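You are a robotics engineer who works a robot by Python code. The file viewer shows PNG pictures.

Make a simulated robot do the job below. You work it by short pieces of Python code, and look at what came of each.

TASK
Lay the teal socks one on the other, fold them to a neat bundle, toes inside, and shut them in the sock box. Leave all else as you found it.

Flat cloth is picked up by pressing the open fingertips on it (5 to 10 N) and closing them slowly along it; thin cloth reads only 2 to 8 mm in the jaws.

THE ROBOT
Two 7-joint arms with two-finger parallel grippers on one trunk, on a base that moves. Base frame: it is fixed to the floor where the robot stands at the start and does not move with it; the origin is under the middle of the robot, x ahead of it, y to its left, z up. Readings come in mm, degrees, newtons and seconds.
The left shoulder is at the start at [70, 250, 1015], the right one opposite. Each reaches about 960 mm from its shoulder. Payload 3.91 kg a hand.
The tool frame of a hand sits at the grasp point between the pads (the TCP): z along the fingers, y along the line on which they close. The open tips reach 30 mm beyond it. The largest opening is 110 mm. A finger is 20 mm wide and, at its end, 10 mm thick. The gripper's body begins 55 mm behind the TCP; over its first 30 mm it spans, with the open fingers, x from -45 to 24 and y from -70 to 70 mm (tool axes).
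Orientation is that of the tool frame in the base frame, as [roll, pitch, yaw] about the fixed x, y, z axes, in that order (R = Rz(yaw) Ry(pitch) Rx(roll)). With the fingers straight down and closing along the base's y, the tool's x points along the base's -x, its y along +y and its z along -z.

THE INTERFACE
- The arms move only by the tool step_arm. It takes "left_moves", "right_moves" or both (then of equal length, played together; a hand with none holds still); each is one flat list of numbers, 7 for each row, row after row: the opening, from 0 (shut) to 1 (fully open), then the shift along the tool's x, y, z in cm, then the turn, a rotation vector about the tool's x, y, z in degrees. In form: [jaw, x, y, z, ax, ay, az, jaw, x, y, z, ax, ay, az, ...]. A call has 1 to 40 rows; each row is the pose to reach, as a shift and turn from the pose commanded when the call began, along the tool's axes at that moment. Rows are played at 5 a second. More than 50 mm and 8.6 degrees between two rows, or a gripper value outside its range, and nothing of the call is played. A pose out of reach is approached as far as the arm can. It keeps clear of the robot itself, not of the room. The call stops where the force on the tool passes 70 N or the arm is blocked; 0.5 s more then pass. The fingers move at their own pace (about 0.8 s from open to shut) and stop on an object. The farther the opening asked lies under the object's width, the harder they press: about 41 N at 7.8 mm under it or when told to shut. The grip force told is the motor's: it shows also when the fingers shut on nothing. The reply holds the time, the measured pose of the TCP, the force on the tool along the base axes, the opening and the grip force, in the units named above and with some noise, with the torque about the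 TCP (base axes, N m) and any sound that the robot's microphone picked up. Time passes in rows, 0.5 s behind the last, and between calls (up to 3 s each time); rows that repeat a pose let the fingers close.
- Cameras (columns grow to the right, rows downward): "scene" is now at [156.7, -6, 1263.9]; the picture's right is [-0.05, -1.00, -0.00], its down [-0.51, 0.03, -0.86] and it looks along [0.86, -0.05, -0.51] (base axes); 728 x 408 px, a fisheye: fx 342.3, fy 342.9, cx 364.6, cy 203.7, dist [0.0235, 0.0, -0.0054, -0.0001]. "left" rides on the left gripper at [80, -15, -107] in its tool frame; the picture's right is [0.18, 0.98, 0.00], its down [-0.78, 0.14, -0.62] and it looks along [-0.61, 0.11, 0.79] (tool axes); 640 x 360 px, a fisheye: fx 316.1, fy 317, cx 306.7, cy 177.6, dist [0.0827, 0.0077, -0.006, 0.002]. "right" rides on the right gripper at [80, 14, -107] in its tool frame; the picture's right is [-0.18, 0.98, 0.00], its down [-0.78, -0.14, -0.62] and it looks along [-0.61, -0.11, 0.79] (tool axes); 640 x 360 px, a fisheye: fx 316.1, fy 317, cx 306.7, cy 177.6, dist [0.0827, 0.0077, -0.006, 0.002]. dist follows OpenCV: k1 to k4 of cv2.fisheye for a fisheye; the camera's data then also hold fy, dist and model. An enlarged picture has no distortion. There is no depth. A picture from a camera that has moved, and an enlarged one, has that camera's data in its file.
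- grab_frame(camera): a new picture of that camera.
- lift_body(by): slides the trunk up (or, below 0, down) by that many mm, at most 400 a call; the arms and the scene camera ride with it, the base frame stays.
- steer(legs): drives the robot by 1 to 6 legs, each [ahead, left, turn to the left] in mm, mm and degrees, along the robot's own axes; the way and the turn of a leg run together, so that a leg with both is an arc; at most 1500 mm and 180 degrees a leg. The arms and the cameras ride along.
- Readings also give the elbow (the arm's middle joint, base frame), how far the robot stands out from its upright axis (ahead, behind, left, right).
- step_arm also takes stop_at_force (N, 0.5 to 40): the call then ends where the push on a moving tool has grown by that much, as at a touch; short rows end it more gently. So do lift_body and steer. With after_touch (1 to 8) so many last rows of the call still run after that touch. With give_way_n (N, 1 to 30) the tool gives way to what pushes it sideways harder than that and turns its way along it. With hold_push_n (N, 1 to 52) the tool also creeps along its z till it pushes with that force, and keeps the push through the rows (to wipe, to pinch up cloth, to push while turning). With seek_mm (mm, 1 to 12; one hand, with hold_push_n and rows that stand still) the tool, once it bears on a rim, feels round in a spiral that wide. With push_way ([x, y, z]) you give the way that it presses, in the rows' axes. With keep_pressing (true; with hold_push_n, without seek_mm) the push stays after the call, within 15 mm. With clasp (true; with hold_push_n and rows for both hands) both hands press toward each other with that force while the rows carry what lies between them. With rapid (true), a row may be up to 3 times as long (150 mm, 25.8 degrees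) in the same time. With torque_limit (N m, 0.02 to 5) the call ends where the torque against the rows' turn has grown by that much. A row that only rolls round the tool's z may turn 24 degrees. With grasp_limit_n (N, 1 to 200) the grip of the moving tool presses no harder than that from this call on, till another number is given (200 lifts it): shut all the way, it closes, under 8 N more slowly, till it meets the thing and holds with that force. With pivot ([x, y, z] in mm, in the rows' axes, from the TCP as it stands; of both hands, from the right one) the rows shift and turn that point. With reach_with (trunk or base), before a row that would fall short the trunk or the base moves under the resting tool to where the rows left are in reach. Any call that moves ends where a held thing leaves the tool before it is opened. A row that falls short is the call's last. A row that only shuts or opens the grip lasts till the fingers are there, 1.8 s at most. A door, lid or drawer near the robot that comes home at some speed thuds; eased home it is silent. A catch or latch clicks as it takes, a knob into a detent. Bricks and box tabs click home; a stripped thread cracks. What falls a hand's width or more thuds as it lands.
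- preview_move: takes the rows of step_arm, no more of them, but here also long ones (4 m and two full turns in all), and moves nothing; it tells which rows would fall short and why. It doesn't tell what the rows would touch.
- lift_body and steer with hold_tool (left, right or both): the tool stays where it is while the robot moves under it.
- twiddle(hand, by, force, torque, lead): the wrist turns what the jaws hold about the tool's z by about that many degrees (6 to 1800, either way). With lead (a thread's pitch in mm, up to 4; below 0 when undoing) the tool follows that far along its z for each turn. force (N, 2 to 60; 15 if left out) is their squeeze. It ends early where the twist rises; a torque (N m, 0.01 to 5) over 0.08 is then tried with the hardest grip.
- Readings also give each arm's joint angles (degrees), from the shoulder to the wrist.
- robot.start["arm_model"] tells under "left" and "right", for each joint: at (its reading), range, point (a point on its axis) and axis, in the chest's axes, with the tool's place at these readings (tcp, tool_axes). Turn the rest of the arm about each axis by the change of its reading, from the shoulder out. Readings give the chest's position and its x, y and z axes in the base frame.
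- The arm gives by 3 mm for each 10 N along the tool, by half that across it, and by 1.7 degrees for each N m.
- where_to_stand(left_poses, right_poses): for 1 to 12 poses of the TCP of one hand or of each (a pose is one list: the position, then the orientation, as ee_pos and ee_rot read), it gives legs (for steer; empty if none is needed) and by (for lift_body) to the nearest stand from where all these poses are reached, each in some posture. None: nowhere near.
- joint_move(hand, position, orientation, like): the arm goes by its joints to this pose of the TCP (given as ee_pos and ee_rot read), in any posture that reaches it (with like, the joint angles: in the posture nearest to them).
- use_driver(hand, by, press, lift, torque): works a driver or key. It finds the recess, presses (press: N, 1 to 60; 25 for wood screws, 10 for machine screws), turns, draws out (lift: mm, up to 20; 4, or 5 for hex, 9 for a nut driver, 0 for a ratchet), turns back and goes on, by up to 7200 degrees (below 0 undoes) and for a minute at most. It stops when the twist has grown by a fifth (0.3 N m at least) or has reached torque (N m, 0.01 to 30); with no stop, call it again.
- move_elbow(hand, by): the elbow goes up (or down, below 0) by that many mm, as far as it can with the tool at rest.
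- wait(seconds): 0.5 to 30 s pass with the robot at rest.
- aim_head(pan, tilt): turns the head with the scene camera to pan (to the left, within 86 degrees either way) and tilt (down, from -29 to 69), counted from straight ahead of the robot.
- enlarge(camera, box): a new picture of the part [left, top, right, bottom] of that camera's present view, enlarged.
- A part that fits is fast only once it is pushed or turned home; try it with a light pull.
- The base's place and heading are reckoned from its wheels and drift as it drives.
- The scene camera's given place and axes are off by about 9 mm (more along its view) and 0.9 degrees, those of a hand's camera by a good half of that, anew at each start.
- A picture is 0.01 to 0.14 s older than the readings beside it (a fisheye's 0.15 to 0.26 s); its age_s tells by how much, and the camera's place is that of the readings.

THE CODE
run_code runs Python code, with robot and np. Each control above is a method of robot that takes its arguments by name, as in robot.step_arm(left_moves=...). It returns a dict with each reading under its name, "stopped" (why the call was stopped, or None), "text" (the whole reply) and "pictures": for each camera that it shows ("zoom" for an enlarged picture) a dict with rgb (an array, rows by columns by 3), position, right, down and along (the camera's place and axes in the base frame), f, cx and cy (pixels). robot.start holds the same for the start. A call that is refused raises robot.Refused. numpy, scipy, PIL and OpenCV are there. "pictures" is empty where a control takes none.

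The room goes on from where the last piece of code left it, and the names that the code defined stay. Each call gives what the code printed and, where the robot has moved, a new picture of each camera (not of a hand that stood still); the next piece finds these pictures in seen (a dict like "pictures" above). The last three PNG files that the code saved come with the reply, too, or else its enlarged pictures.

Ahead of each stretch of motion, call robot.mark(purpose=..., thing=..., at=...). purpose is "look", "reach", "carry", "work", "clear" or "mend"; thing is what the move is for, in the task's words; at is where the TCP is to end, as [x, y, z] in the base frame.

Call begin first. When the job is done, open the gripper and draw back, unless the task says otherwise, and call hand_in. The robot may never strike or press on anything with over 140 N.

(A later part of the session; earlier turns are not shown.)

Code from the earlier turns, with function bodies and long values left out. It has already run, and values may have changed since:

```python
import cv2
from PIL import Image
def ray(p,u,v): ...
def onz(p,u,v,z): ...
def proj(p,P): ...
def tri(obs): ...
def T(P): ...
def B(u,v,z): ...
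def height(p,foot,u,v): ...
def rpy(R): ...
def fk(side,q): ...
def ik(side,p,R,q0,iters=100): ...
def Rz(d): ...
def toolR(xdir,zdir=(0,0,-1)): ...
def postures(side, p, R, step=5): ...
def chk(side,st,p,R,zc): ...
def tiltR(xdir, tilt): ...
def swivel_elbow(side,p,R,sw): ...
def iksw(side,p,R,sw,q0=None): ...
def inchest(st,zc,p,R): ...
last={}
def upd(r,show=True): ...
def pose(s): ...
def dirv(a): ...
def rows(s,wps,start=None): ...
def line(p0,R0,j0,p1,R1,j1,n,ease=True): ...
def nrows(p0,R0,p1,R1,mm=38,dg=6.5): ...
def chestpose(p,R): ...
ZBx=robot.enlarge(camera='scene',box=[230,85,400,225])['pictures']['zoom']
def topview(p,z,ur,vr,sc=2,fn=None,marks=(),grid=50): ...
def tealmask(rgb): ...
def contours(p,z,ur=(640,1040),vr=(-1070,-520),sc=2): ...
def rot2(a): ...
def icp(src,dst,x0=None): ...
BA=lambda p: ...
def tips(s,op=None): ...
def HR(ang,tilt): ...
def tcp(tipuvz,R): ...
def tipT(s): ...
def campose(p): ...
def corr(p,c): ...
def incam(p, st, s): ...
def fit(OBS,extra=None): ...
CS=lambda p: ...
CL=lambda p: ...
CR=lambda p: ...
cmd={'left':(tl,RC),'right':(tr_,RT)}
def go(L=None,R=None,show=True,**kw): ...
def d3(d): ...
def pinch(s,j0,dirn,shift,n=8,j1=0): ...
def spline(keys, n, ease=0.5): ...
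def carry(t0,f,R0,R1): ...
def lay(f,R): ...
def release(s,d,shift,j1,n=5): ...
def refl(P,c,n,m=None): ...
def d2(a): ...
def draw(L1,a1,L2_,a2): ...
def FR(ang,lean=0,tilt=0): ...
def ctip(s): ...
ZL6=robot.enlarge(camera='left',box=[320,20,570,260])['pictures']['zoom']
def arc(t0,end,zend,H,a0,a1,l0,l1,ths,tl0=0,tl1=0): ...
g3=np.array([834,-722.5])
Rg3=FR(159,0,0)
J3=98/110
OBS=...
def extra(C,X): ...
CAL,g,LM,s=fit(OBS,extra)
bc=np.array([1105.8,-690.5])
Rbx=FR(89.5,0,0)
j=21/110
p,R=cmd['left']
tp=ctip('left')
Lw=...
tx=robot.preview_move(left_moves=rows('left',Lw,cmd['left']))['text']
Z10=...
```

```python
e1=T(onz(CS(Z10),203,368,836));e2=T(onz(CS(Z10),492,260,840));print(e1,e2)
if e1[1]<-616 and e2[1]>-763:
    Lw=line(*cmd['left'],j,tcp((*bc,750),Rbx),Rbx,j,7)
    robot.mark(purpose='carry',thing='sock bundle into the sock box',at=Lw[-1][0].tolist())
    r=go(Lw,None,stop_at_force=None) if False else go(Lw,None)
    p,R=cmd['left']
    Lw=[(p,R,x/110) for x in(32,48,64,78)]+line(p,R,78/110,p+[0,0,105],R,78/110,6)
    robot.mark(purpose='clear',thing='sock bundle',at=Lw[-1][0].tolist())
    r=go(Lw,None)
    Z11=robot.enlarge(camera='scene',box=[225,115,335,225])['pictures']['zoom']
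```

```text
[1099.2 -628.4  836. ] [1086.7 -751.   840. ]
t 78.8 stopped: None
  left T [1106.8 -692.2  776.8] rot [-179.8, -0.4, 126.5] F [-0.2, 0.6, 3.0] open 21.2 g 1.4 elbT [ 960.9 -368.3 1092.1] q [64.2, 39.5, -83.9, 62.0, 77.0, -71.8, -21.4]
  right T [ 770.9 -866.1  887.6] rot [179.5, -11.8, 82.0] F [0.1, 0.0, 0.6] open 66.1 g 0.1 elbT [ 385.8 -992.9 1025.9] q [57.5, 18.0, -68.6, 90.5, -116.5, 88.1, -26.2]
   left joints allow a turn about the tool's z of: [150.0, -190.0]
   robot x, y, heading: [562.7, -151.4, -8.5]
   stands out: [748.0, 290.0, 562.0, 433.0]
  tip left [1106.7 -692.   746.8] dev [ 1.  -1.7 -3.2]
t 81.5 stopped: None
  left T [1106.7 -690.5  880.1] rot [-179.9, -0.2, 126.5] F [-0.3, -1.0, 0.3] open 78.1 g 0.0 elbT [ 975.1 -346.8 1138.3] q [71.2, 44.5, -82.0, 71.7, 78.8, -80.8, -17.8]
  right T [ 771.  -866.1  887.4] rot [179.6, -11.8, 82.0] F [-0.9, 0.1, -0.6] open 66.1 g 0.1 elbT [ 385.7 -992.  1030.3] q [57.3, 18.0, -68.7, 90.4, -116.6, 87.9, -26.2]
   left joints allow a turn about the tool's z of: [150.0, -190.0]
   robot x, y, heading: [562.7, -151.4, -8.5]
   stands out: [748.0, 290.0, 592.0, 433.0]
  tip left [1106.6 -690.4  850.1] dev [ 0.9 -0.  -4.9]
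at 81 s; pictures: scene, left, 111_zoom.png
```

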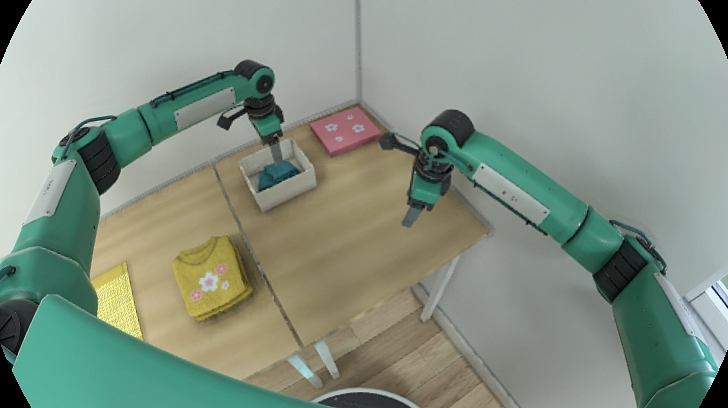

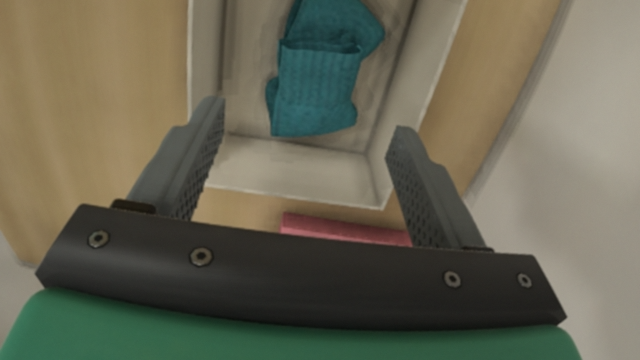

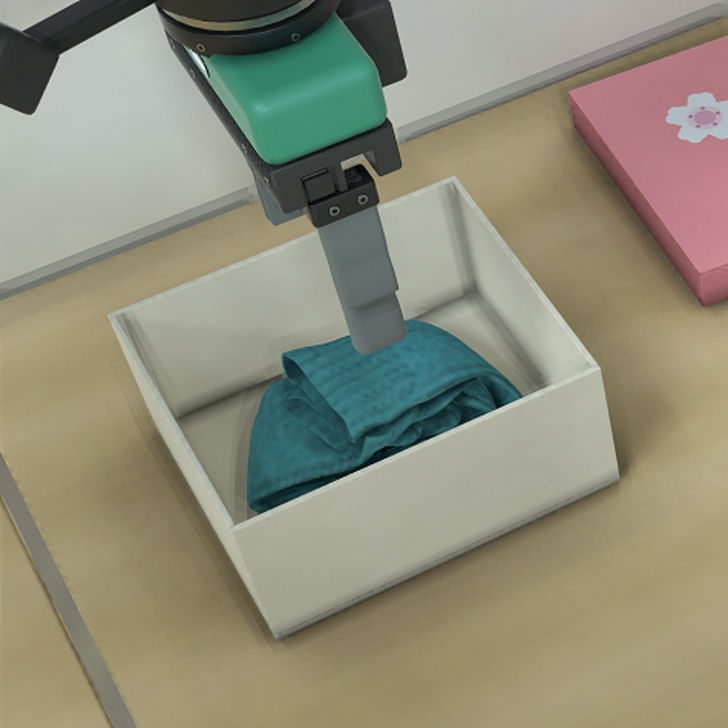

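```python
L11=seen['left']
Z11l=robot.enlarge(camera='left',box=[230,0,430,160])['pictures']['zoom']
Z11s=robot.enlarge(camera='scene',box=[248,145,308,205])['pictures']['zoom']
Z11d=robot.enlarge(camera='scene',box=[300,90,400,170])['pictures']['zoom']
for n,a,b in[('cuff near',(352,440),(279,43)),('cuff far',(283,353),(360,47))]:
    X,e=tri([(CS(Z11),*a),(CL(L11),*b)]);print(n,T(X),np.round(e,1))
```

```text
cuff near [1085.1 -673.6  778.1] [0.6 0.6]
cuff far [1133.4 -665.4  792.8] [0.9 0.9]
at 81 s; pictures: 113_zoom.png, 114_zoom.png, 115_zoom.png
```

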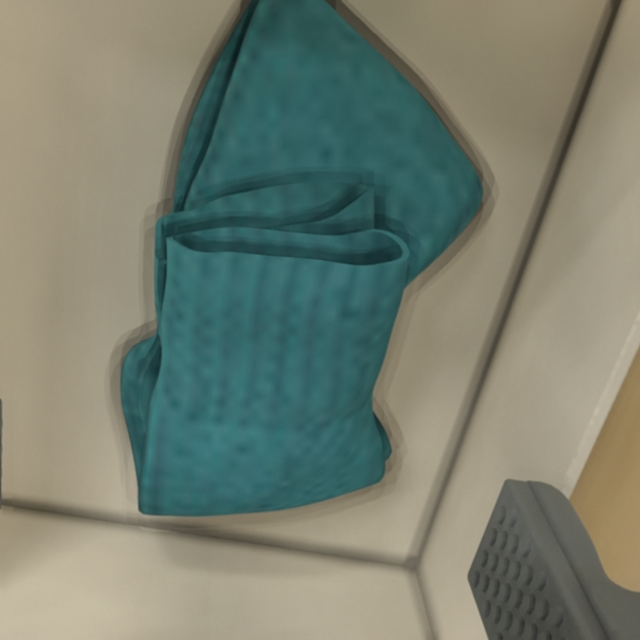

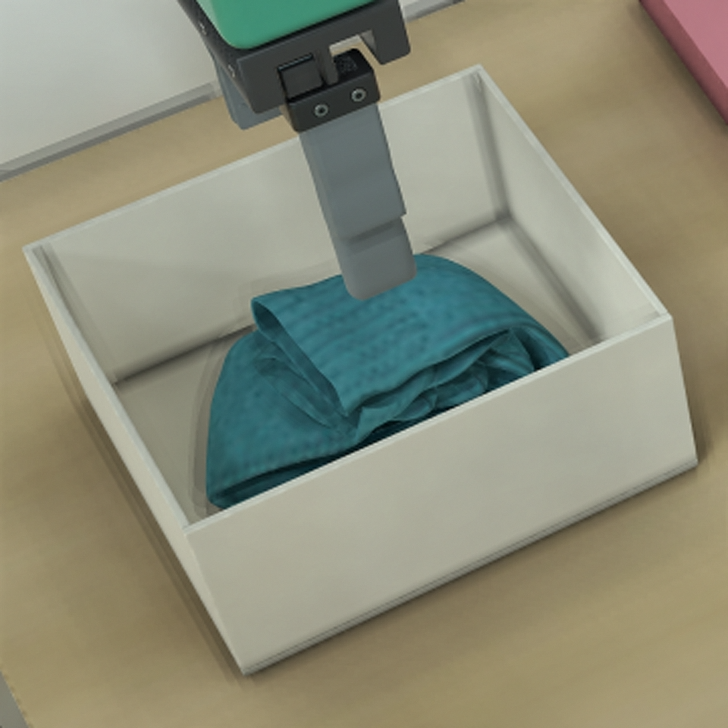

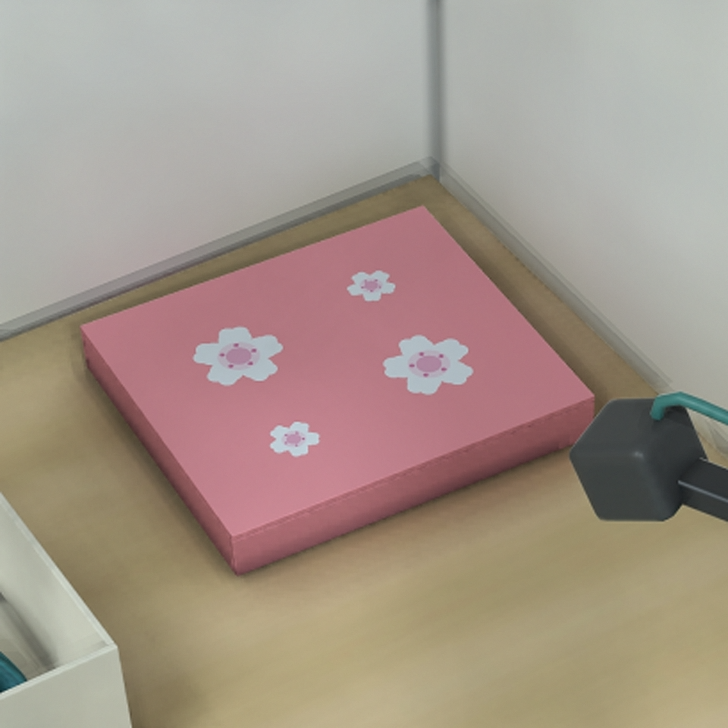

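```python
lid0=np.array([T(onz(CS(Z11d),*uv,761)) for uv in[(232,536),(594,396),(425,206),(82,327)]]);print(lid0,lid0.mean(0),[np.linalg.norm(lid0[i]-lid0[(i+1)%4]).round(1) for i in range(4)])
e=lid0[3]-lid0[0]+lid0[2]-lid0[1];e2=lid0[0]-lid0[1]+lid0[3]-lid0[2];print(np.degrees(np.arctan2(e[1],e[0])),np.degrees(np.arctan2(e2[1],e2[0]))-90)
print(T(height(CS(Z11d),onz(CS(Z11d),237,574,740),232,536)))
C_=np.array(last['chest axes']).T;c_=np.array(last['chest position'])
def look(side,tip,R,sws):
    for sw in sws:
        q,e=iksw(side,*chestpose(tcp(tip,R),R),sw,last[side+'_joint angles']);print(side,tip,sw,q,round(e,1),T(C_@fk(side,q)[2][3]+c_))
look('right',(745,-800,800),FR(0,0,-30),(35,50,65))
look('right',(818,-780,748),FR(0,0,-30),(35,50,65))
look('right',(1024,-689,835),FR(0,0,-30),(35,65))
look('right',(1024,-689,800),FR(0,0,-25),(50,))
look('left',(1150,-910,767),FR(135,0,30),(70,))
look('left',(873,-743,762),FR(135,0,10),(70,))
look('left',(987,-780,745),FR(180,0,0),(70,))
look('left',(1192,-689,797),FR(180,0,0),(70,))
```

```text
[[ 1106.3  -854.8   761. ]
 [ 1094.3 -1025.2   761. ]
 [ 1242.9 -1036.1   761. ]
 [ 1254.3  -865.5   761. ]] [1174.5 -945.4  761. ] [np.float64(170.8), np.float64(148.9), np.float64(171.0), np.float64(148.4)]
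-4.164694538417886 -3.9278151705859017
[1105.8 -854.6  761.5]
right (745, -800, 800) 35 [  25.5   16.2  -53.1  108.3 -155.5   79.8   13.7] 0.0 [ 288.2 -877.7  886.4]
right (745, -800, 800) 50 [  36.2   22.2  -66.   108.3 -149.9   74.1   25.2] 0.0 [ 297.3 -940.4  932.1]
right (745, -800, 800) 65 [  48.4   25.6  -80.4  108.3 -145.5   67.3   36.5] 0.0 [ 317.  -989.9  989.2]
right (818, -780, 748) 35 [  29.9    8.2  -58.6   91.3 -157.5   70.9   14.6] 0.0 [ 349.2 -858.9  891.6]
right (818, -780, 748) 50 [  39.4   12.6  -71.2   91.3 -151.4   66.1   25.3] 0.0 [ 362.3 -912.9  930.8]
right (818, -780, 748) 65 [  49.7   14.7  -84.5   91.3 -146.1   60.3   35.9] 0.0 [ 384.  -954.7  979.9]
right (1024, -689, 835) 35 [  50.5  -22.3  -59.9   51.  -154.4   66.3   15.6] 0.0 [ 553.  -770.  1008.2]
right (1024, -689, 835) 65 [  63.   -18.3  -82.9   51.  -133.1   58.4   27.7] 0.0 [ 569.4 -819.3 1063.9]
right (1024, -689, 800) 50 [  56.8  -23.9  -71.7   40.4 -140.7   61.7   17.5] 0.0 [ 572.6 -772.9 1040.8]
left (1150, -910, 767) 70 [ 62.8  15.1 -69.4  34.4  52.2 -47.4  24.4] 0.0 [ 896.  -522.2 1058.3]
left (873, -743, 762) 70 [ 47.3  36.3 -71.6  99.9  46.9 -81.9  60.2] 0.0 [ 921.5 -354.5 1009.3]
left (987, -780, 745) 70 [ 54.4  28.7 -68.4  69.5  60.1 -81.9  82.5] 0.0 [ 922.  -420.5 1027.2]
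left (1192, -689, 797) 70 [ 62.8  32.4 -61.7  42.2  65.3 -81.5  51.4] 0.0 [ 950.3 -415.3 1080.2]
at 81 s; pictures: none, as the robot has not moved
```

```python
def W_(tip,R,j=1): return (tcp(tip,R),R,j)
for tl_ in(-25,-32,-40):
    Rr_=FR(0,0,tl_);Rl_=FR(180,0,0)
    Lt=[W_((1050,-780,850),FR(135)),W_((987,-780,800),Rl_),W_((987,-780,745),Rl_),W_((987,-780,830),Rl_),W_((1191,-689,830),Rl_),W_((1191,-689,797),Rl_),W_((1215,-689,800),Rl_)]
    Rt=[W_((745,-800,800),Rr_),W_((790,-780,780),Rr_),W_((818,-780,748),Rr_),W_((818,-780,833),Rr_),W_((1022,-689,833),Rr_),W_((1022,-689,800),Rr_),W_((1000,-689,800),Rr_)]
    print(tl_,robot.preview_move(left_moves=rows('left',Lt,cmd['left']),right_moves=rows('right',Rt,cmd['right']))['text'])
Lt=[W_((1150,-900,830),FR(135,0,30)),W_((1150,-910,767),FR(135,0,30))]
print(robot.preview_move(left_moves=rows('left',Lt,cmd['left']))['text'])
```

```text
-25 every row is in reach
-32 every row is in reach
-40 every row is in reach
every row is in reach
at 81 s; pictures: scene
```

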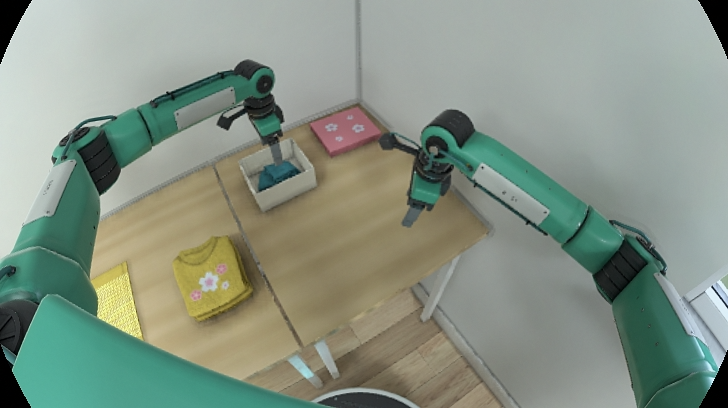

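```python
j=20/110
Lw=line(*cmd['left'],78/110,tcp((1108,-692,797),Rbx),Rbx,j,4)
robot.mark(purpose='work',thing='pat the sock bundle flat',at=tcp((1108,-692,760),Rbx).tolist())
r=go(Lw,None,False)
Lw=line(*cmd['left'],j,tcp((1108,-692,758),Rbx),Rbx,j,8,False)
r=go(Lw,None,stop_at_force=3)
Lw=line(*cmd['left'],j,tcp((1108,-700,848),Rbx),Rbx,j,5)
robot.mark(purpose='clear',thing='sock bundle',at=Lw[-1][0].tolist())
r=go(Lw,None,False)
Z12l=robot.enlarge(camera='left',box=[230,0,430,160])['pictures']['zoom']
Z12s=robot.enlarge(camera='scene',box=[248,145,308,205])['pictures']['zoom']
```

```text
t 85.1 stopped: stopped in row 8 (left hand): the force on the tool changed by as much as was asked; the commanded pose now lies on the row's line, as far along as the tool got
  left T [1109.8 -691.8  789.6] rot [179.9, -0.3, 126.5] F [-0.6, 0.0, 2.4] open 20.4 g 0.1 elbT [ 962.7 -370.1 1099.4] q [65.0, 40.0, -83.7, 62.7, 76.9, -72.5, -21.2]
  right T [ 771.9 -866.1  887.6] rot [179.6, -11.8, 82.0] F [0.0, -0.2, -0.9] open 66.1 g 0.1 elbT [ 385.7 -992.  1030.3] q [57.3, 17.9, -68.7, 90.4, -116.6, 87.9, -26.3]
   left joints allow a turn about the tool's z of: [150.0, -200.0]
   robot x, y, heading: [562.7, -151.4, -8.5]
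   stands out: [751.0, 290.0, 565.0, 433.0]
   stopped in row 8 (left hand): the force on the tool changed by as much as was asked; the commanded pose now lies on the row's line, as far along as the tool got
  tip left [1109.9 -691.7  759.6] dev [1.8 0.2 1.6]
at 86 s; pictures: scene, left, 124_zoom.png, 125_zoom.png
```

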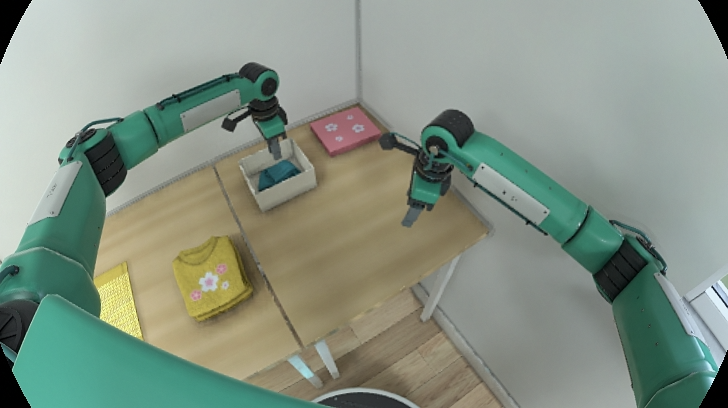

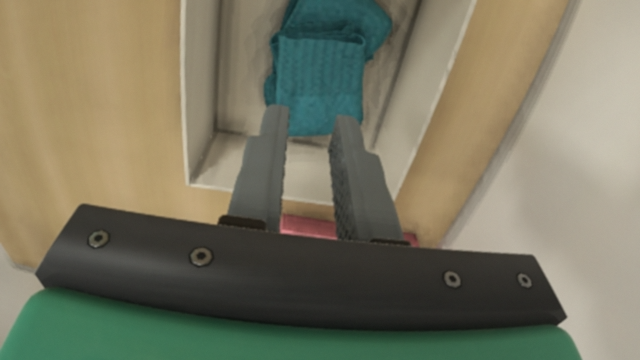

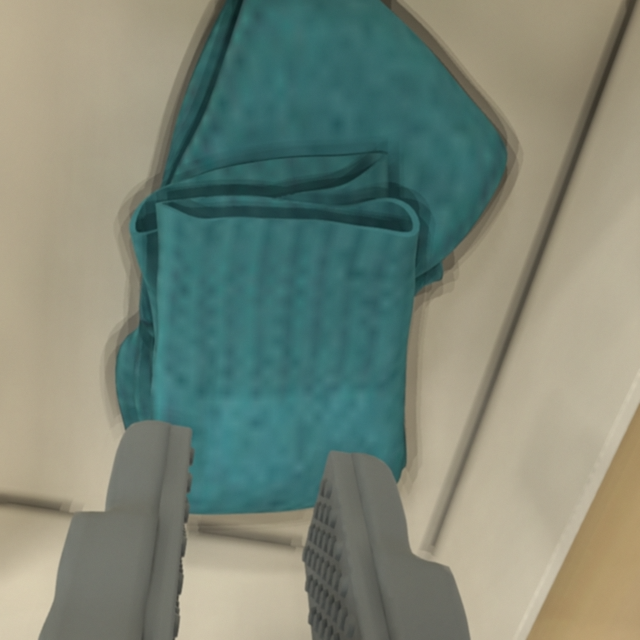

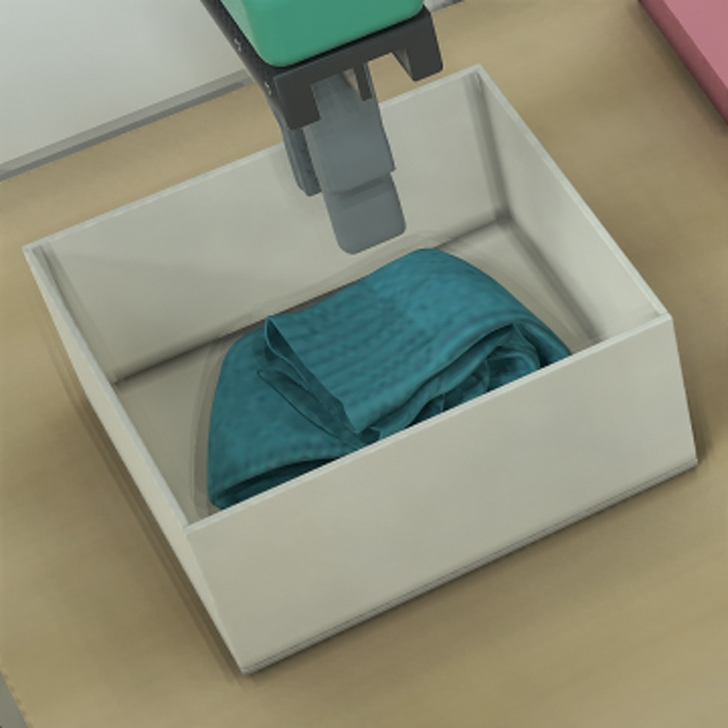

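```python
Rrc=FR(0,0,-30)
robot.mark(purpose='reach',thing='lid of the sock box',at=tcp((750,-780,800),Rrc).tolist())
r=upd(robot.move_elbow(hand='right',by=-75))
Rdr=FR(135,0,30);gd=np.array([1150,-910.]);Jd=50/110
Lw=spline([(ctip('left'),cmd['left'][1],j),((1130,-800,850),FR(112,0,14),Jd),((1147,-895,815),FR(133,0,29),Jd),((*gd,778),Rdr,Jd)],14)
Rw=spline([(ctip('right'),cmd['right'][1],.6),((750,-780,800),Rrc,1)],14)
tx=robot.preview_move(left_moves=rows('left',Lw,cmd['left']),right_moves=rows('right',Rw,cmd['right']))['text'];print(tx)
if tx.startswith('every') and T(last['right_elbow'])[1]>-965:
    robot.mark(purpose='reach',thing='lid of the sock box',at=Lw[-1][0].tolist())
    r=go(Lw,Rw)
```

```text
t 87.5 stopped: None
  left T [1107.2 -699.1  876.3] rot [-179.9, 0.3, 126.4] F [-0.1, -0.6, -0.2] open 20.4 g 0.1 elbT [ 973.4 -356.4 1129.1] q [70.3, 43.1, -80.7, 70.1, 78.0, -80.9, -18.2]
  right T [ 772.2 -865.7  887.8] rot [179.6, -11.9, 82.0] F [-0.5, 0.5, 0.2] open 66.1 g 0.0 elbT [ 391.8 -918.9  954.1] q [43.2, 9.4, -47.8, 90.4, -133.5, 102.2, -36.3]
   robot x, y, heading: [562.7, -151.4, -8.5]
   stands out: [754.0, 290.0, 586.0, 378.0]
every row is in reach
t 91.1 stopped: None
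  left T [1139.7 -899.7  802.5] rot [-179.9, 29.7, 171.6] F [-0.9, 0.2, -0.3] open 50.2 g 0.0 elbT [ 909.1 -518.6 1080.1] q [66.2, 17.3, -79.4, 37.3, 59.6, -46.4, 27.6]
  right T [ 735.7 -782.5  822.6] rot [179.8, -30.2, 37.3] F [-0.4, 0.4, -0.6] open 107.9 g 0.2 elbT [ 293.4 -845.3  873. ] q [22.3, 12.3, -51.1, 108.4, -159.7, 81.8, 11.4]
   left joints allow a turn about the tool's z of: [200.0, -150.0]
   right joints allow a turn about the tool's z of: [170.0, -280.0]
   robot x, y, heading: [562.7, -151.4, -8.5]
   stands out: [887.0, 290.0, 424.0, 395.0]
  tip left [1150.1 -910.3  776.4] dev [ 0.3 -0.3 -1.5]
  tip right [ 750.8 -782.5  796.7] dev [ 0.7 -2.5 -3.4]
at 91 s; pictures: scene, right, left
```

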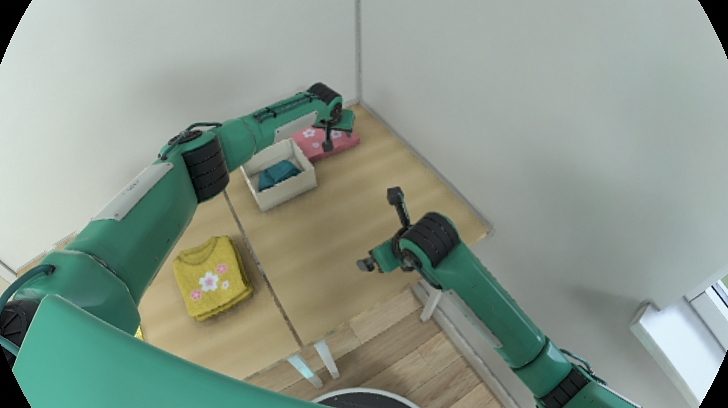

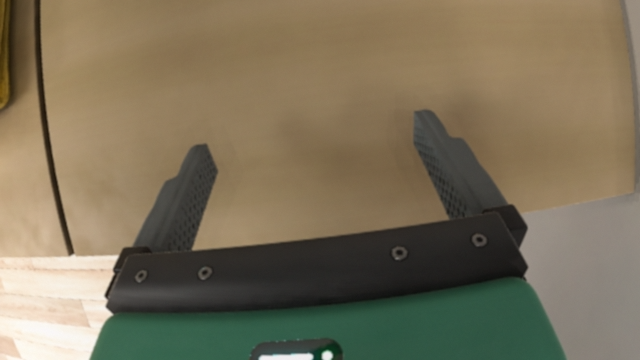

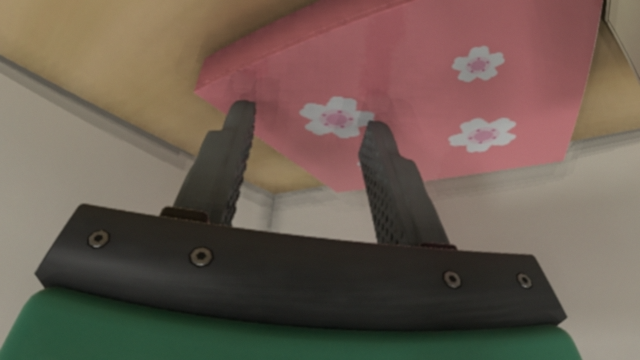

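```python
p,R=cmd['left'];pw=(R.T@np.array([0,0,-1.])).tolist()
robot.mark(purpose='reach',thing='lid of the sock box',at=(p-[0,0,11]).tolist())
r=go([(p-[0,0,4],R,Jd),(p-[0,0,7],R,Jd)]+[(p-[0,0,7],R,Jd)]*4,None,hold_push_n=4,push_way=pw)
def corner(s):p,R=cmd[s];return T(p+30*R[:,2]+9*R[:,0])
c0=corner('left');print(c0)
def dragrows(keys,n,j):
    w=spline(keys,n,ease=0.4);return [(p-9*R[:,0],R,j) for p,R,_ in w]
p,R=cmd['left'];pw=(R.T@np.array([0,0,-1.])).tolist()
Lw=dragrows([(c0,R,Jd),(c0+[-180,20,0],FR(138,0,22),Jd)],12,Jd)
if last['left_contact_force'][2]>2:
    robot.mark(purpose='carry',thing='draw the lid out of the corner',at=Lw[-1][0].tolist())
    r=go(Lw,None,hold_push_n=4,push_way=pw)
```

```text
t 92.5 stopped: None
  left T [1141.4 -900.4  793.7] rot [180.0, 29.8, 171.6] F [-1.0, 1.4, 2.9] open 50.2 g 0.0 elbT [ 900.9 -522.6 1073.5] q [65.7, 16.2, -79.0, 35.0, 59.8, -45.3, 26.3]
  right T [ 735.6 -782.5  822.6] rot [179.8, -30.2, 37.3] F [-0.5, -0.2, 0.1] open 107.9 g 0.0 elbT [ 293.4 -845.3  873. ] q [22.3, 12.3, -51.1, 108.3, -159.6, 81.8, 11.3]
   left joints allow a turn about the tool's z of: [200.0, -150.0]
   robot x, y, heading: [562.7, -151.4, -8.5]
   stands out: [888.0, 290.0, 417.0, 395.0]
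  tip left [1151.9 -911.   767.7] dev [ 2.  -1.  -3.3]
[1146.4 -905.4  763.2]
t 95.4 stopped: None
  left T [ 963.  -883.7  793.9] rot [179.8, 22.3, 175.1] F [1.6, 0.3, 3.4] open 50.3 g 1.0 elbT [ 915.1 -474.5 1050.9] q [61.3, 22.8, -81.7, 71.4, 46.3, -66.2, 58.8]
  right T [ 735.6 -782.4  822.8] rot [179.8, -30.2, 37.3] F [0.1, 0.0, -0.8] open 107.9 g 0.0 elbT [ 293.4 -845.3  873. ] q [22.3, 12.3, -51.1, 108.3, -159.6, 81.8, 11.3]
   left joints allow a turn about the tool's z of: [250.0, -160.0]
   robot x, y, heading: [562.7, -151.4, -8.5]
   stands out: [750.0, 290.0, 466.0, 395.0]
  tip left [ 971.6 -891.2  766.1] dev [-1.3 -0.2 -0.5]
at 95 s; pictures: scene, left
```

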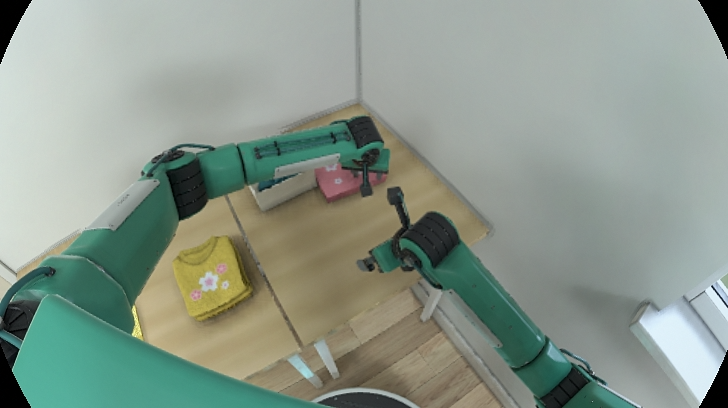

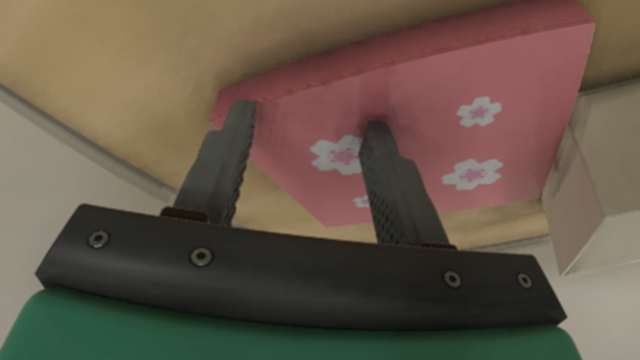

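```python
L13=seen['left'];S13=seen['scene']
print([T(onz(CL(L13),*uv,761.5)) for uv in[(593,22),(541,200),(326,226),(211,120)]])
print([T(onz(CS(S13),*uv,761.5)) for uv in[(329,197)]])
p,R=pose('left');print([T(p+R@np.array([9,sg*30,30])) for sg in(-1,1)])
zz=robot.enlarge(camera='scene',box=[290,125,410,225])
```

```text
[array([ 965.4, -766.1,  761.5]), array([1122.1, -780.9,  761.5]), array([1092.8, -951.1,  761.5]), array([ 945.8, -933.9,  761.5])]
[array([ 968.1, -770.6,  761.5])]
[array([ 945.4, -908.1,  762.6]), array([ 985.3, -863.3,  762.8])]
at 95 s; pictures: 134_zoom.png
```

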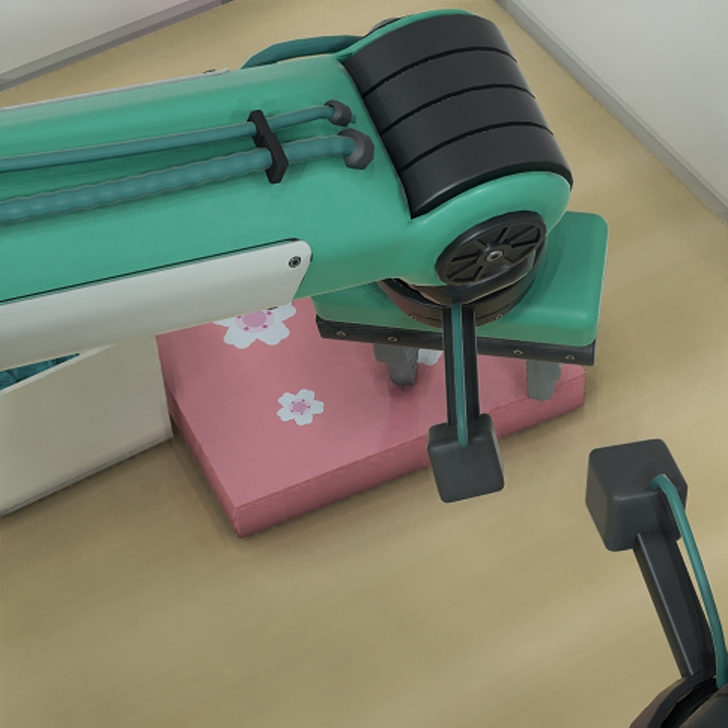

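```python
import os,glob
fs=sorted(glob.glob('*scene*.png'));print(fs[-6:])
ims=[np.array(Image.open(f).convert('RGB')) for f in fs[-3:]]
Image.fromarray(np.hstack([cv2.resize(i[95:225,230:400],None,fx=3,fy=3,interpolation=cv2.INTER_CUBIC) for i in ims])).save('a.png')
Z13=robot.enlarge(camera='scene',box=[240,140,400,230])['pictures']['zoom']
im=Z13['rgb'].copy()
for n in('boxNL','boxNR','boxNLb','boxNRb'):cv2.circle(im,tuple(int(x) for x in proj(CS(Z13),LM[n])),3,(255,0,0),-1)
Image.fromarray(im).save('b.png')
Z13l=robot.enlarge(camera='left',box=[440,0,640,290])['pictures']['zoom'];Image.fromarray(Z13l['rgb']).save('c.png')
```

```text
[]
Traceback (most recent call last):
  File "code55", line 4, in <module>
    Image.fromarray(np.hstack([cv2.resize(i[95:225,230:400],None,fx=3,fy=3,interpolation=cv2.INTER_CUBIC) for i in ims])).save('a.png')
                    ~~~~~~~~~^^^^^^^^^^^^^^^^^^^^^^^^^^^^^^^^^^^^^^^^^^^^^^^^^^^^^^^^^^^^^^^^^^^^^^^^^^^^^^^^^^^^^^^^^^^
ValueError: need at least one array to concatenate
at 95 s; pictures: none, as the robot has not moved
```

```python
Z13=robot.enlarge(camera='scene',box=[240,140,400,230])['pictures']['zoom']
im=Z13['rgb'].copy()
for n in('boxNL','boxNR','boxNLb','boxNRb'):cv2.circle(im,tuple(int(x) for x in proj(CS(Z13),LM[n])),3,(255,0,0),-1)
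Image.fromarray(im).save('b.png')
Z13l=robot.enlarge(camera='left',box=[440,0,640,290])['pictures']['zoom'];im=Z13l['rgb'].copy()
for n in('boxFR','boxNR','boxNRb'):cv2.circle(im,tuple(int(x) for x in proj(CL(Z13l),LM[n])),3,(255,0,0),-1)
Image.fromarray(im).save('c.png')
```

```text
at 95 s; pictures: b.png, c.png
```

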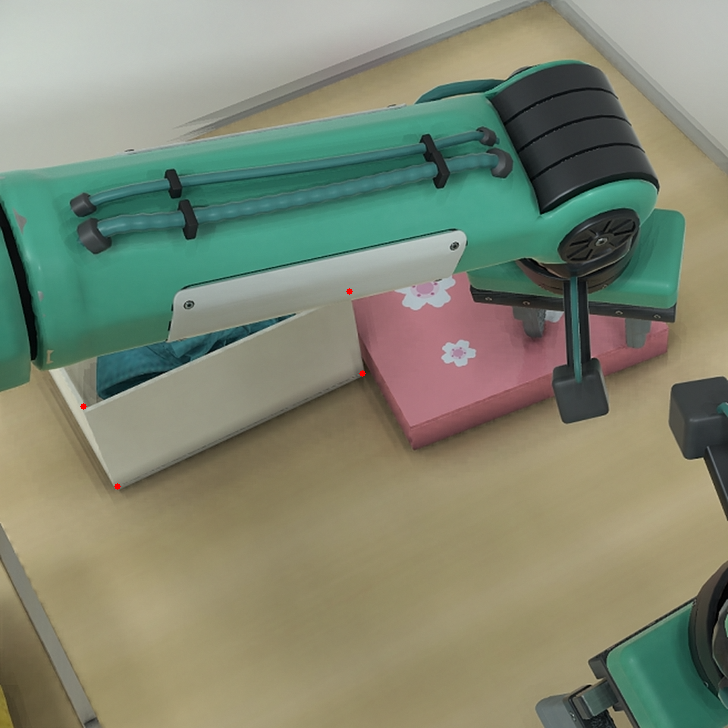

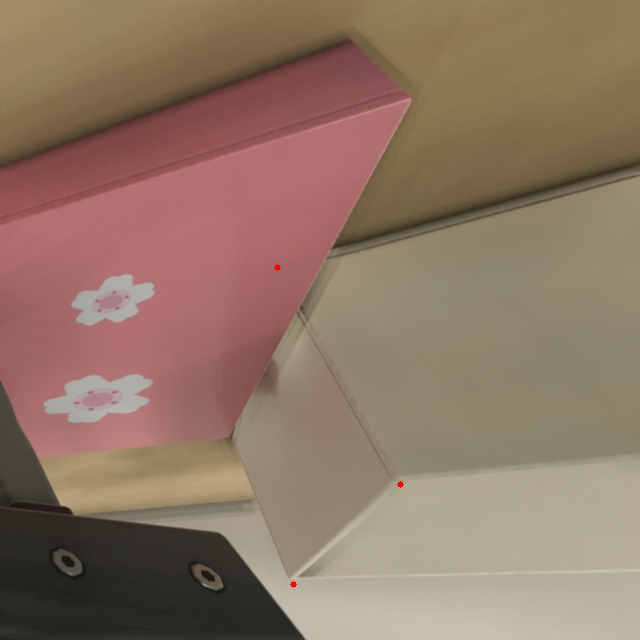

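```python
c0=corner('left');p,R=cmd['left'];R15=FR(136,0,14);cc0=np.array([1030,-862.])
Lw=dragrows([(c0,R,Jd),(c0+[8,3,12],R,Jd),((1020,-866,777),R15,Jd),((*cc0,768),R15,Jd)],6,Jd)
robot.mark(purpose='mend',thing='fingertips onto the middle of the lid',at=Lw[-1][0].tolist())
r=go(Lw,None,False)
p,R=cmd['left'];pw=(R.T@np.array([0,0,-1.])).tolist()
r=go([(p-[0,0,2],R,Jd)]*5,None,hold_push_n=4,push_way=pw)
L14=robot.grab_frame(camera='left')['pictures']['left'];Image.fromarray(L14['rgb']).save('a.png')
c0=corner('left');p,R=cmd['left'];pw=(R.T@np.array([0,0,-1.])).tolist();z=c0[2];print(c0)
Lw=dragrows([(c0,R,Jd),((950,-865,z),FR(137,0,12),Jd),((915,-848,z),FR(140,0,11),Jd),((905,-815,z),FR(142.3,0,10),Jd)],11,Jd)
if last['left_contact_force'][2]>2 and abs(z-763)<3:
    robot.mark(purpose='carry',thing='draw the lid out of the corner',at=Lw[-1][0].tolist())
    r=go(Lw,None,hold_push_n=4,push_way=pw)
```

```text
t 98.4 stopped: None
  left T [1031.  -863.8  794.7] rot [-179.8, 13.8, 173.1] F [-0.8, 0.9, 4.2] open 50.3 g 1.0 elbT [ 921.5 -476.5 1061.3] q [63.0, 22.8, -77.7, 58.6, 59.1, -67.2, 39.6]
  right T [ 735.5 -782.3  822.7] rot [179.8, -30.2, 37.3] F [-0.1, -0.3, -1.4] open 107.9 g 0.1 elbT [ 293.4 -845.3  873. ] q [22.3, 12.3, -51.1, 108.3, -159.6, 81.8, 11.3]
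   left joints allow a turn about the tool's z of: [210.0, -140.0]
   robot x, y, heading: [562.7, -151.4, -8.5]
   stands out: [791.0, 290.0, 468.0, 395.0]
  tip left [1036.1 -868.8  765.6] dev [-0.1 -0.7 -2.6]
[1029.8 -862.7  763.4]
t 101.0 stopped: None
  left T [ 907.3 -816.7  794.7] rot [-179.8, 10.1, 178.9] F [0.9, -1.8, 3.2] open 50.2 g 0.0 elbT [ 924.8 -429.6 1039.1] q [57.3, 28.1, -77.9, 83.9, 52.8, -78.0, 63.5]
  right T [ 735.6 -782.3  822.8] rot [179.8, -30.2, 37.3] F [0.4, 0.2, -0.4] open 107.9 g 0.1 elbT [ 293.4 -845.3  873. ] q [22.3, 12.3, -51.0, 108.3, -159.6, 81.8, 11.3]
   left joints allow a turn about the tool's z of: [240.0, -150.0]
   robot x, y, heading: [562.7, -151.4, -8.5]
   stands out: [676.0, 290.0, 502.0, 395.0]
  tip left [ 911.3 -820.1  765.2] dev [-0.6  0.5  0.2]
at 101 s; pictures: scene, left, a.png
```

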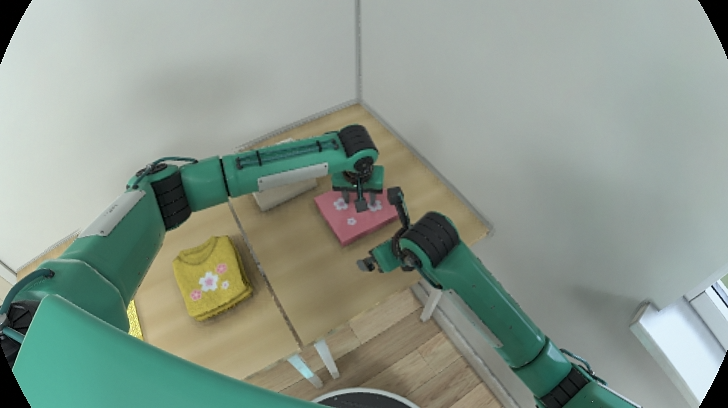

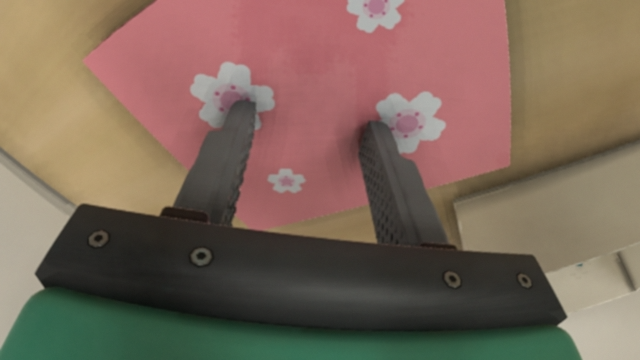

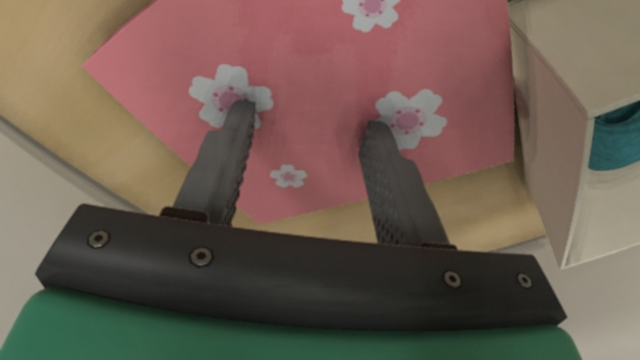

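```python
L15=seen['left']
Z15=robot.enlarge(camera='scene',box=[300,160,420,260])['pictures']['zoom']
print([T(onz(CL(L15),*uv,761.5)) for uv in[(84,62),(511,163),(259,231)]])
_=topview(CS(Z15),761.5,(780,1060),(-960,-680),2.5,'a.png')
```

```text
[array([ 828.3, -894.5,  761.5]), array([ 984.1, -728.4,  761.5]), array([ 979.2, -896.9,  761.5])]
at 101 s; pictures: a.png
```

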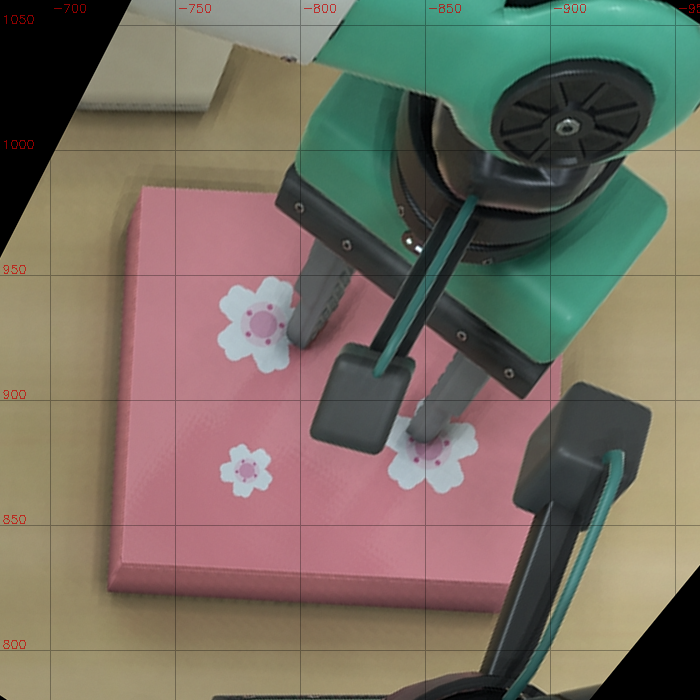

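```python
lc=np.array([905.7,-817.]);ly=-2.8;dl=d2(ly);Jc=105/110
Rlc=FR(180+ly,0,-3);Rrc=FR(ly,0,-30)
tL=lc+dl*(74.5+9.5+7);tR=lc-dl*(74.5+7+7)
tp=ctip('left')
Lw=spline([(tp,cmd['left'][1],Jd),(tp+[6,0,18],FR(144,0,9),Jd+.03),((*(tL-dl*20),787),FR(172,0,0),.9),((*(tL+dl*1),772),Rlc,Jc),((*tL,751),Rlc,Jc)],13,ease=0.35)
Rw=spline([(ctip('right'),cmd['right'][1],1),((*(tR-dl*22),768),Rrc,Jc),((*tR,751),Rrc,Jc)],13,ease=0.9)
tx=robot.preview_move(left_moves=rows('left',Lw,cmd['left']),right_moves=rows('right',Rw,cmd['right']))['text'];print(tx)
if tx.startswith('every'):
    robot.mark(purpose='reach',thing='lid of the sock box',at=Rw[-1][0].tolist())
    r=go(Lw,Rw)
    Z16=robot.enlarge(camera='scene',box=[300,160,420,280])['pictures']['zoom']
```

```text
every row is in reach
t 104.2 stopped: None
  left T [ 999.7 -821.   779.4] rot [179.9, -3.0, -145.7] F [-0.1, 0.6, 0.6] open 105.6 g 0.1 elbT [ 912.8 -468.6 1040.9] q [58.5, 22.7, -69.2, 58.3, 64.3, -81.7, 75.0]
  right T [ 801.4 -813.9  774.9] rot [179.7, -30.2, 34.5] F [-0.1, 0.5, 0.2] open 105.2 g 0.1 elbT [ 343.  -857.7  884.9] q [28.7, 8.6, -53.9, 91.2, -158.5, 71.6, 12.3]
   left joints allow a turn about the tool's z of: [250.0, -100.0]
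   right joints allow a turn about the tool's z of: [170.0, -270.0]
   robot x, y, heading: [562.7, -151.4, -8.5]
   stands out: [770.0, 290.0, 472.0, 370.0]
  tip left [ 998.1 -820.9  749.4] dev [ 1.5  0.5 -1.6]
  tip right [ 816.5 -814.7  749. ] dev [-0.9 -2.  -2.1]
at 104 s; pictures: scene, right, left, 145_zoom.png
```

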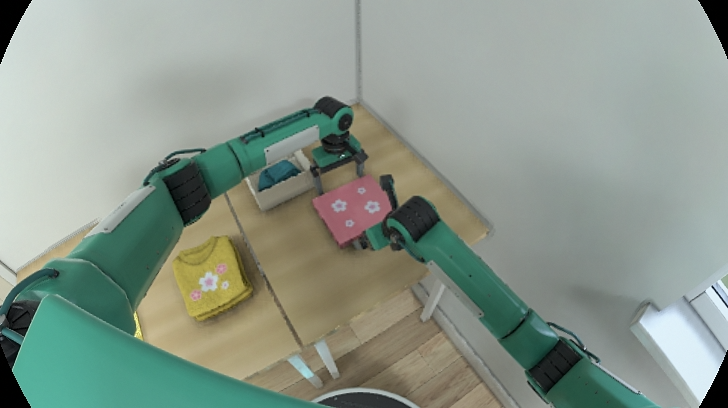

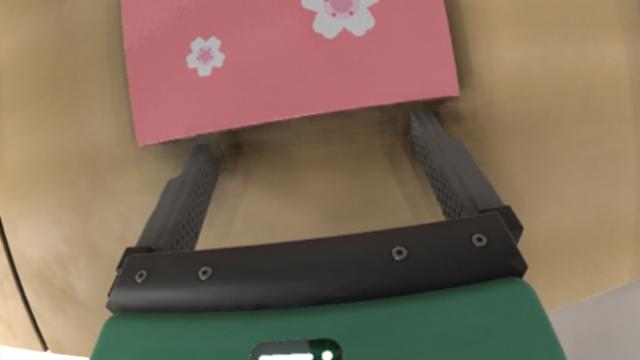

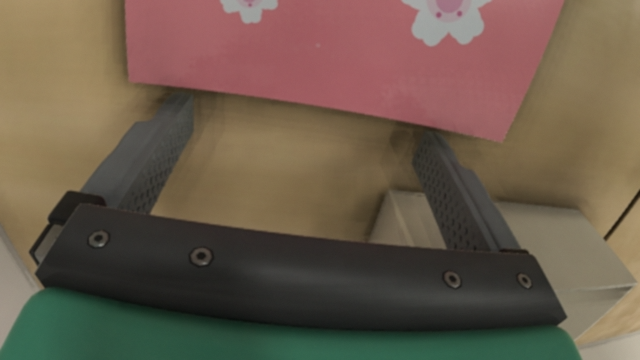

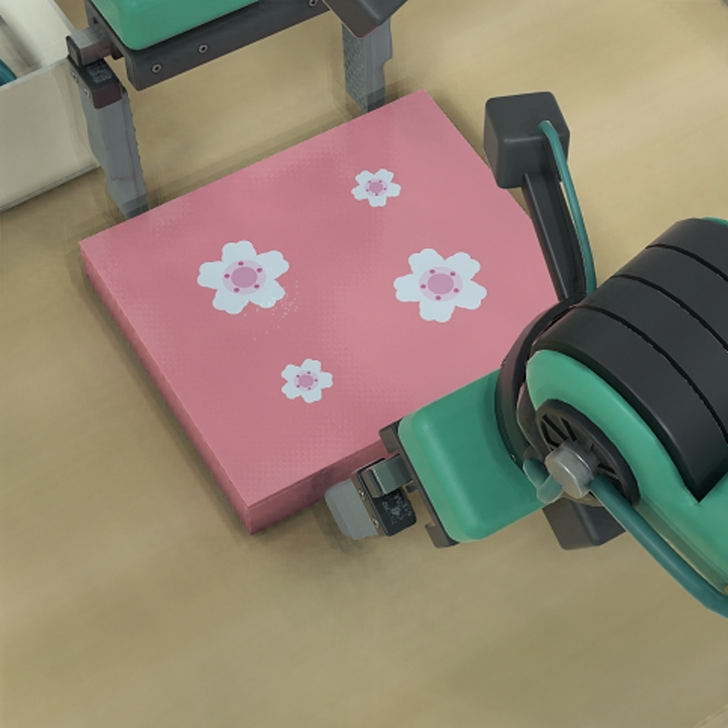

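```python
L16=seen['left'];R16=seen['right']
o16=[('s',Z16,'l2NL',248,505),('r',R16,'l2NL',138,146),('s',Z16,'l2FL',79,243),('l',L16,'l2FL',504,142),('s',Z16,'l2FR',425,88),('l',L16,'l2FR',129,81),
     ('s',Z16,'l2f2',306,380),('r',R16,'l2f2',205,56),('s',Z16,'l2fx',440,284),('r',R16,'l2fx',341,3)]
OBS+=o16
def extra(C,X): return [(X[n][2]-740)/1.0 for n in('boxNRb','boxNLb')]+[(X[n][2]-742.5)/2 for n in('toeA1','toeA2','toeB1','toeB2')]+[(X[n][2]-761.5)/0.7 for n in X if n[:2] in('l2','li','fl')]
CAL,g,LM,s=fit(OBS,extra);print({k:v.round(2).tolist() for k,v in CAL.items()},g,s.cost)
for n in LM:
    if n[:2] in('bo','l2'):print(n,T(LM[n]))
print('NR',T(onz(CR(R16),459,95,761.5)))
def rigid(ts,yaws,piv,jaw=None):
    # rows for both hands: shift ts (table axes) and turn about the vertical of the pivot
    a={}
    for s_ in('left','right'):
        R0=pose(s_)[1];o=[]
        for t,y in zip(ts,yaws):
            rv=np.array([0,0,y]) if np.isscalar(y) else B(*y)
            o+=[Jc]+list(map(float,R0.T@B(*t)/10))+list(map(float,R0.T@rv))
        a[s_+'_moves']=o
    p,R=pose('right');a['pivot']=list(map(float,R.T@(B(*piv)-p)));return a
robot.mark(purpose='reach',thing='lid of the sock box',at=(cmd['right'][0]+6*d3(dl)).tolist())
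r=go(line(*cmd['left'],Jc,cmd['left'][0]-6*d3(dl)+[0,0,-1],Rlc,Jc,2),line(*cmd['right'],Jc,cmd['right'][0]+6*d3(dl)+[0,0,-1],Rrc,Jc,2))
r=upd(robot.step_arm(**rigid([(0,0,0)]*7,[0]*7,(*lc,751)),hold_push_n=10,clasp=True));print(tipT('left'),tipT('right'),T(r['left_contact_force']),T(r['right_contact_force']),r['left_wrist_torque'],r['right_wrist_torque'])
```

```text
{'s': [1.96, -1.95, 7.9, -0.4, 0.2, 0.13], 'l': [-0.33, 0.67, 11.32, -0.38, -0.05, 0.3], 'r': [-1.57, -2.77, -7.86, -0.06, 0.06, -0.09]} [ 10.1  29.8  23.8 -63.9  46.2  25.4] 19.184433719827055
boxFL [1176.  -608.5  815.1]
boxFR [1174.7 -769.8  814.3]
boxNL [1036.7 -607.9  815.9]
boxNLb [1038.4 -608.9  740.1]
boxNR [1035.  -769.   812.9]
boxNRb [1034.8 -768.8  740.1]
l2FL [ 984.1 -728.2  761.6]
l2FR [ 976.3 -900.7  761.5]
l2NL [ 835.7 -721.9  761.5]
l2f2 [ 872.4 -771.5  761.5]
l2fx [ 882.5 -844.3  761.5]
NR [ 827.  -892.9  761.5]
t 105.2 stopped: None
  left T [ 994.6 -820.8  779.8] rot [180.0, -2.7, -145.8] F [0.2, 0.9, -0.2] open 105.6 g 0.1 elbT [ 912.4 -469.  1038. ] q [58.2, 22.8, -69.3, 59.2, 63.9, -81.8, 75.8]
  right T [ 808.5 -814.1  773.6] rot [179.7, -30.2, 34.5] F [-1.0, -1.0, 0.6] open 105.2 g 0.0 elbT [ 344.8 -855.6  887.7] q [29.2, 7.9, -53.9, 89.9, -158.4, 71.2, 12.1]
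   left joints allow a turn about the tool's z of: [250.0, -100.0]
   right joints allow a turn about the tool's z of: [170.0, -270.0]
   robot x, y, heading: [562.7, -151.4, -8.5]
   stands out: [766.0, 290.0, 472.0, 366.0]
  tip left [ 993.2 -820.7  749.8] dev [ 2.4  0.4 -0.2]
  tip right [ 823.6 -814.9  747.7] dev [ 0.2 -1.9 -2.4]
t 106.8 stopped: None
  left T [ 993.3 -819.6  780.8] rot [179.9, -2.1, -145.7] F [8.6, 5.9, 0.2] open 105.6 g 0.0 elbT [ 912.2 -464.2 1036.4] q [58.1, 23.1, -69.4, 60.2, 63.2, -81.8, 76.6]
  right T [ 809.  -814.7  773.7] rot [179.6, -29.6, 34.6] F [-8.3, -6.3, -0.1] open 105.2 g 0.0 elbT [ 345.1 -857.   886.7] q [29.5, 7.7, -54.0, 89.4, -158.1, 71.5, 11.9]
   left joints allow a turn about the tool's z of: [250.0, -100.0]
   right joints allow a turn about the tool's z of: [170.0, -270.0]
   robot x, y, heading: [562.7, -151.4, -8.5]
   stands out: [763.0, 290.0, 475.0, 364.0]
[ 992.2 -819.5  750.8] [ 823.8 -815.5  747.6] [10.4 -0.4  0.2] [-10.4  -0.1  -0.1] [0.15, -0.25, -0.05] [-0.14, 0.2, 0.06]
at 107 s; pictures: scene, right, left
```

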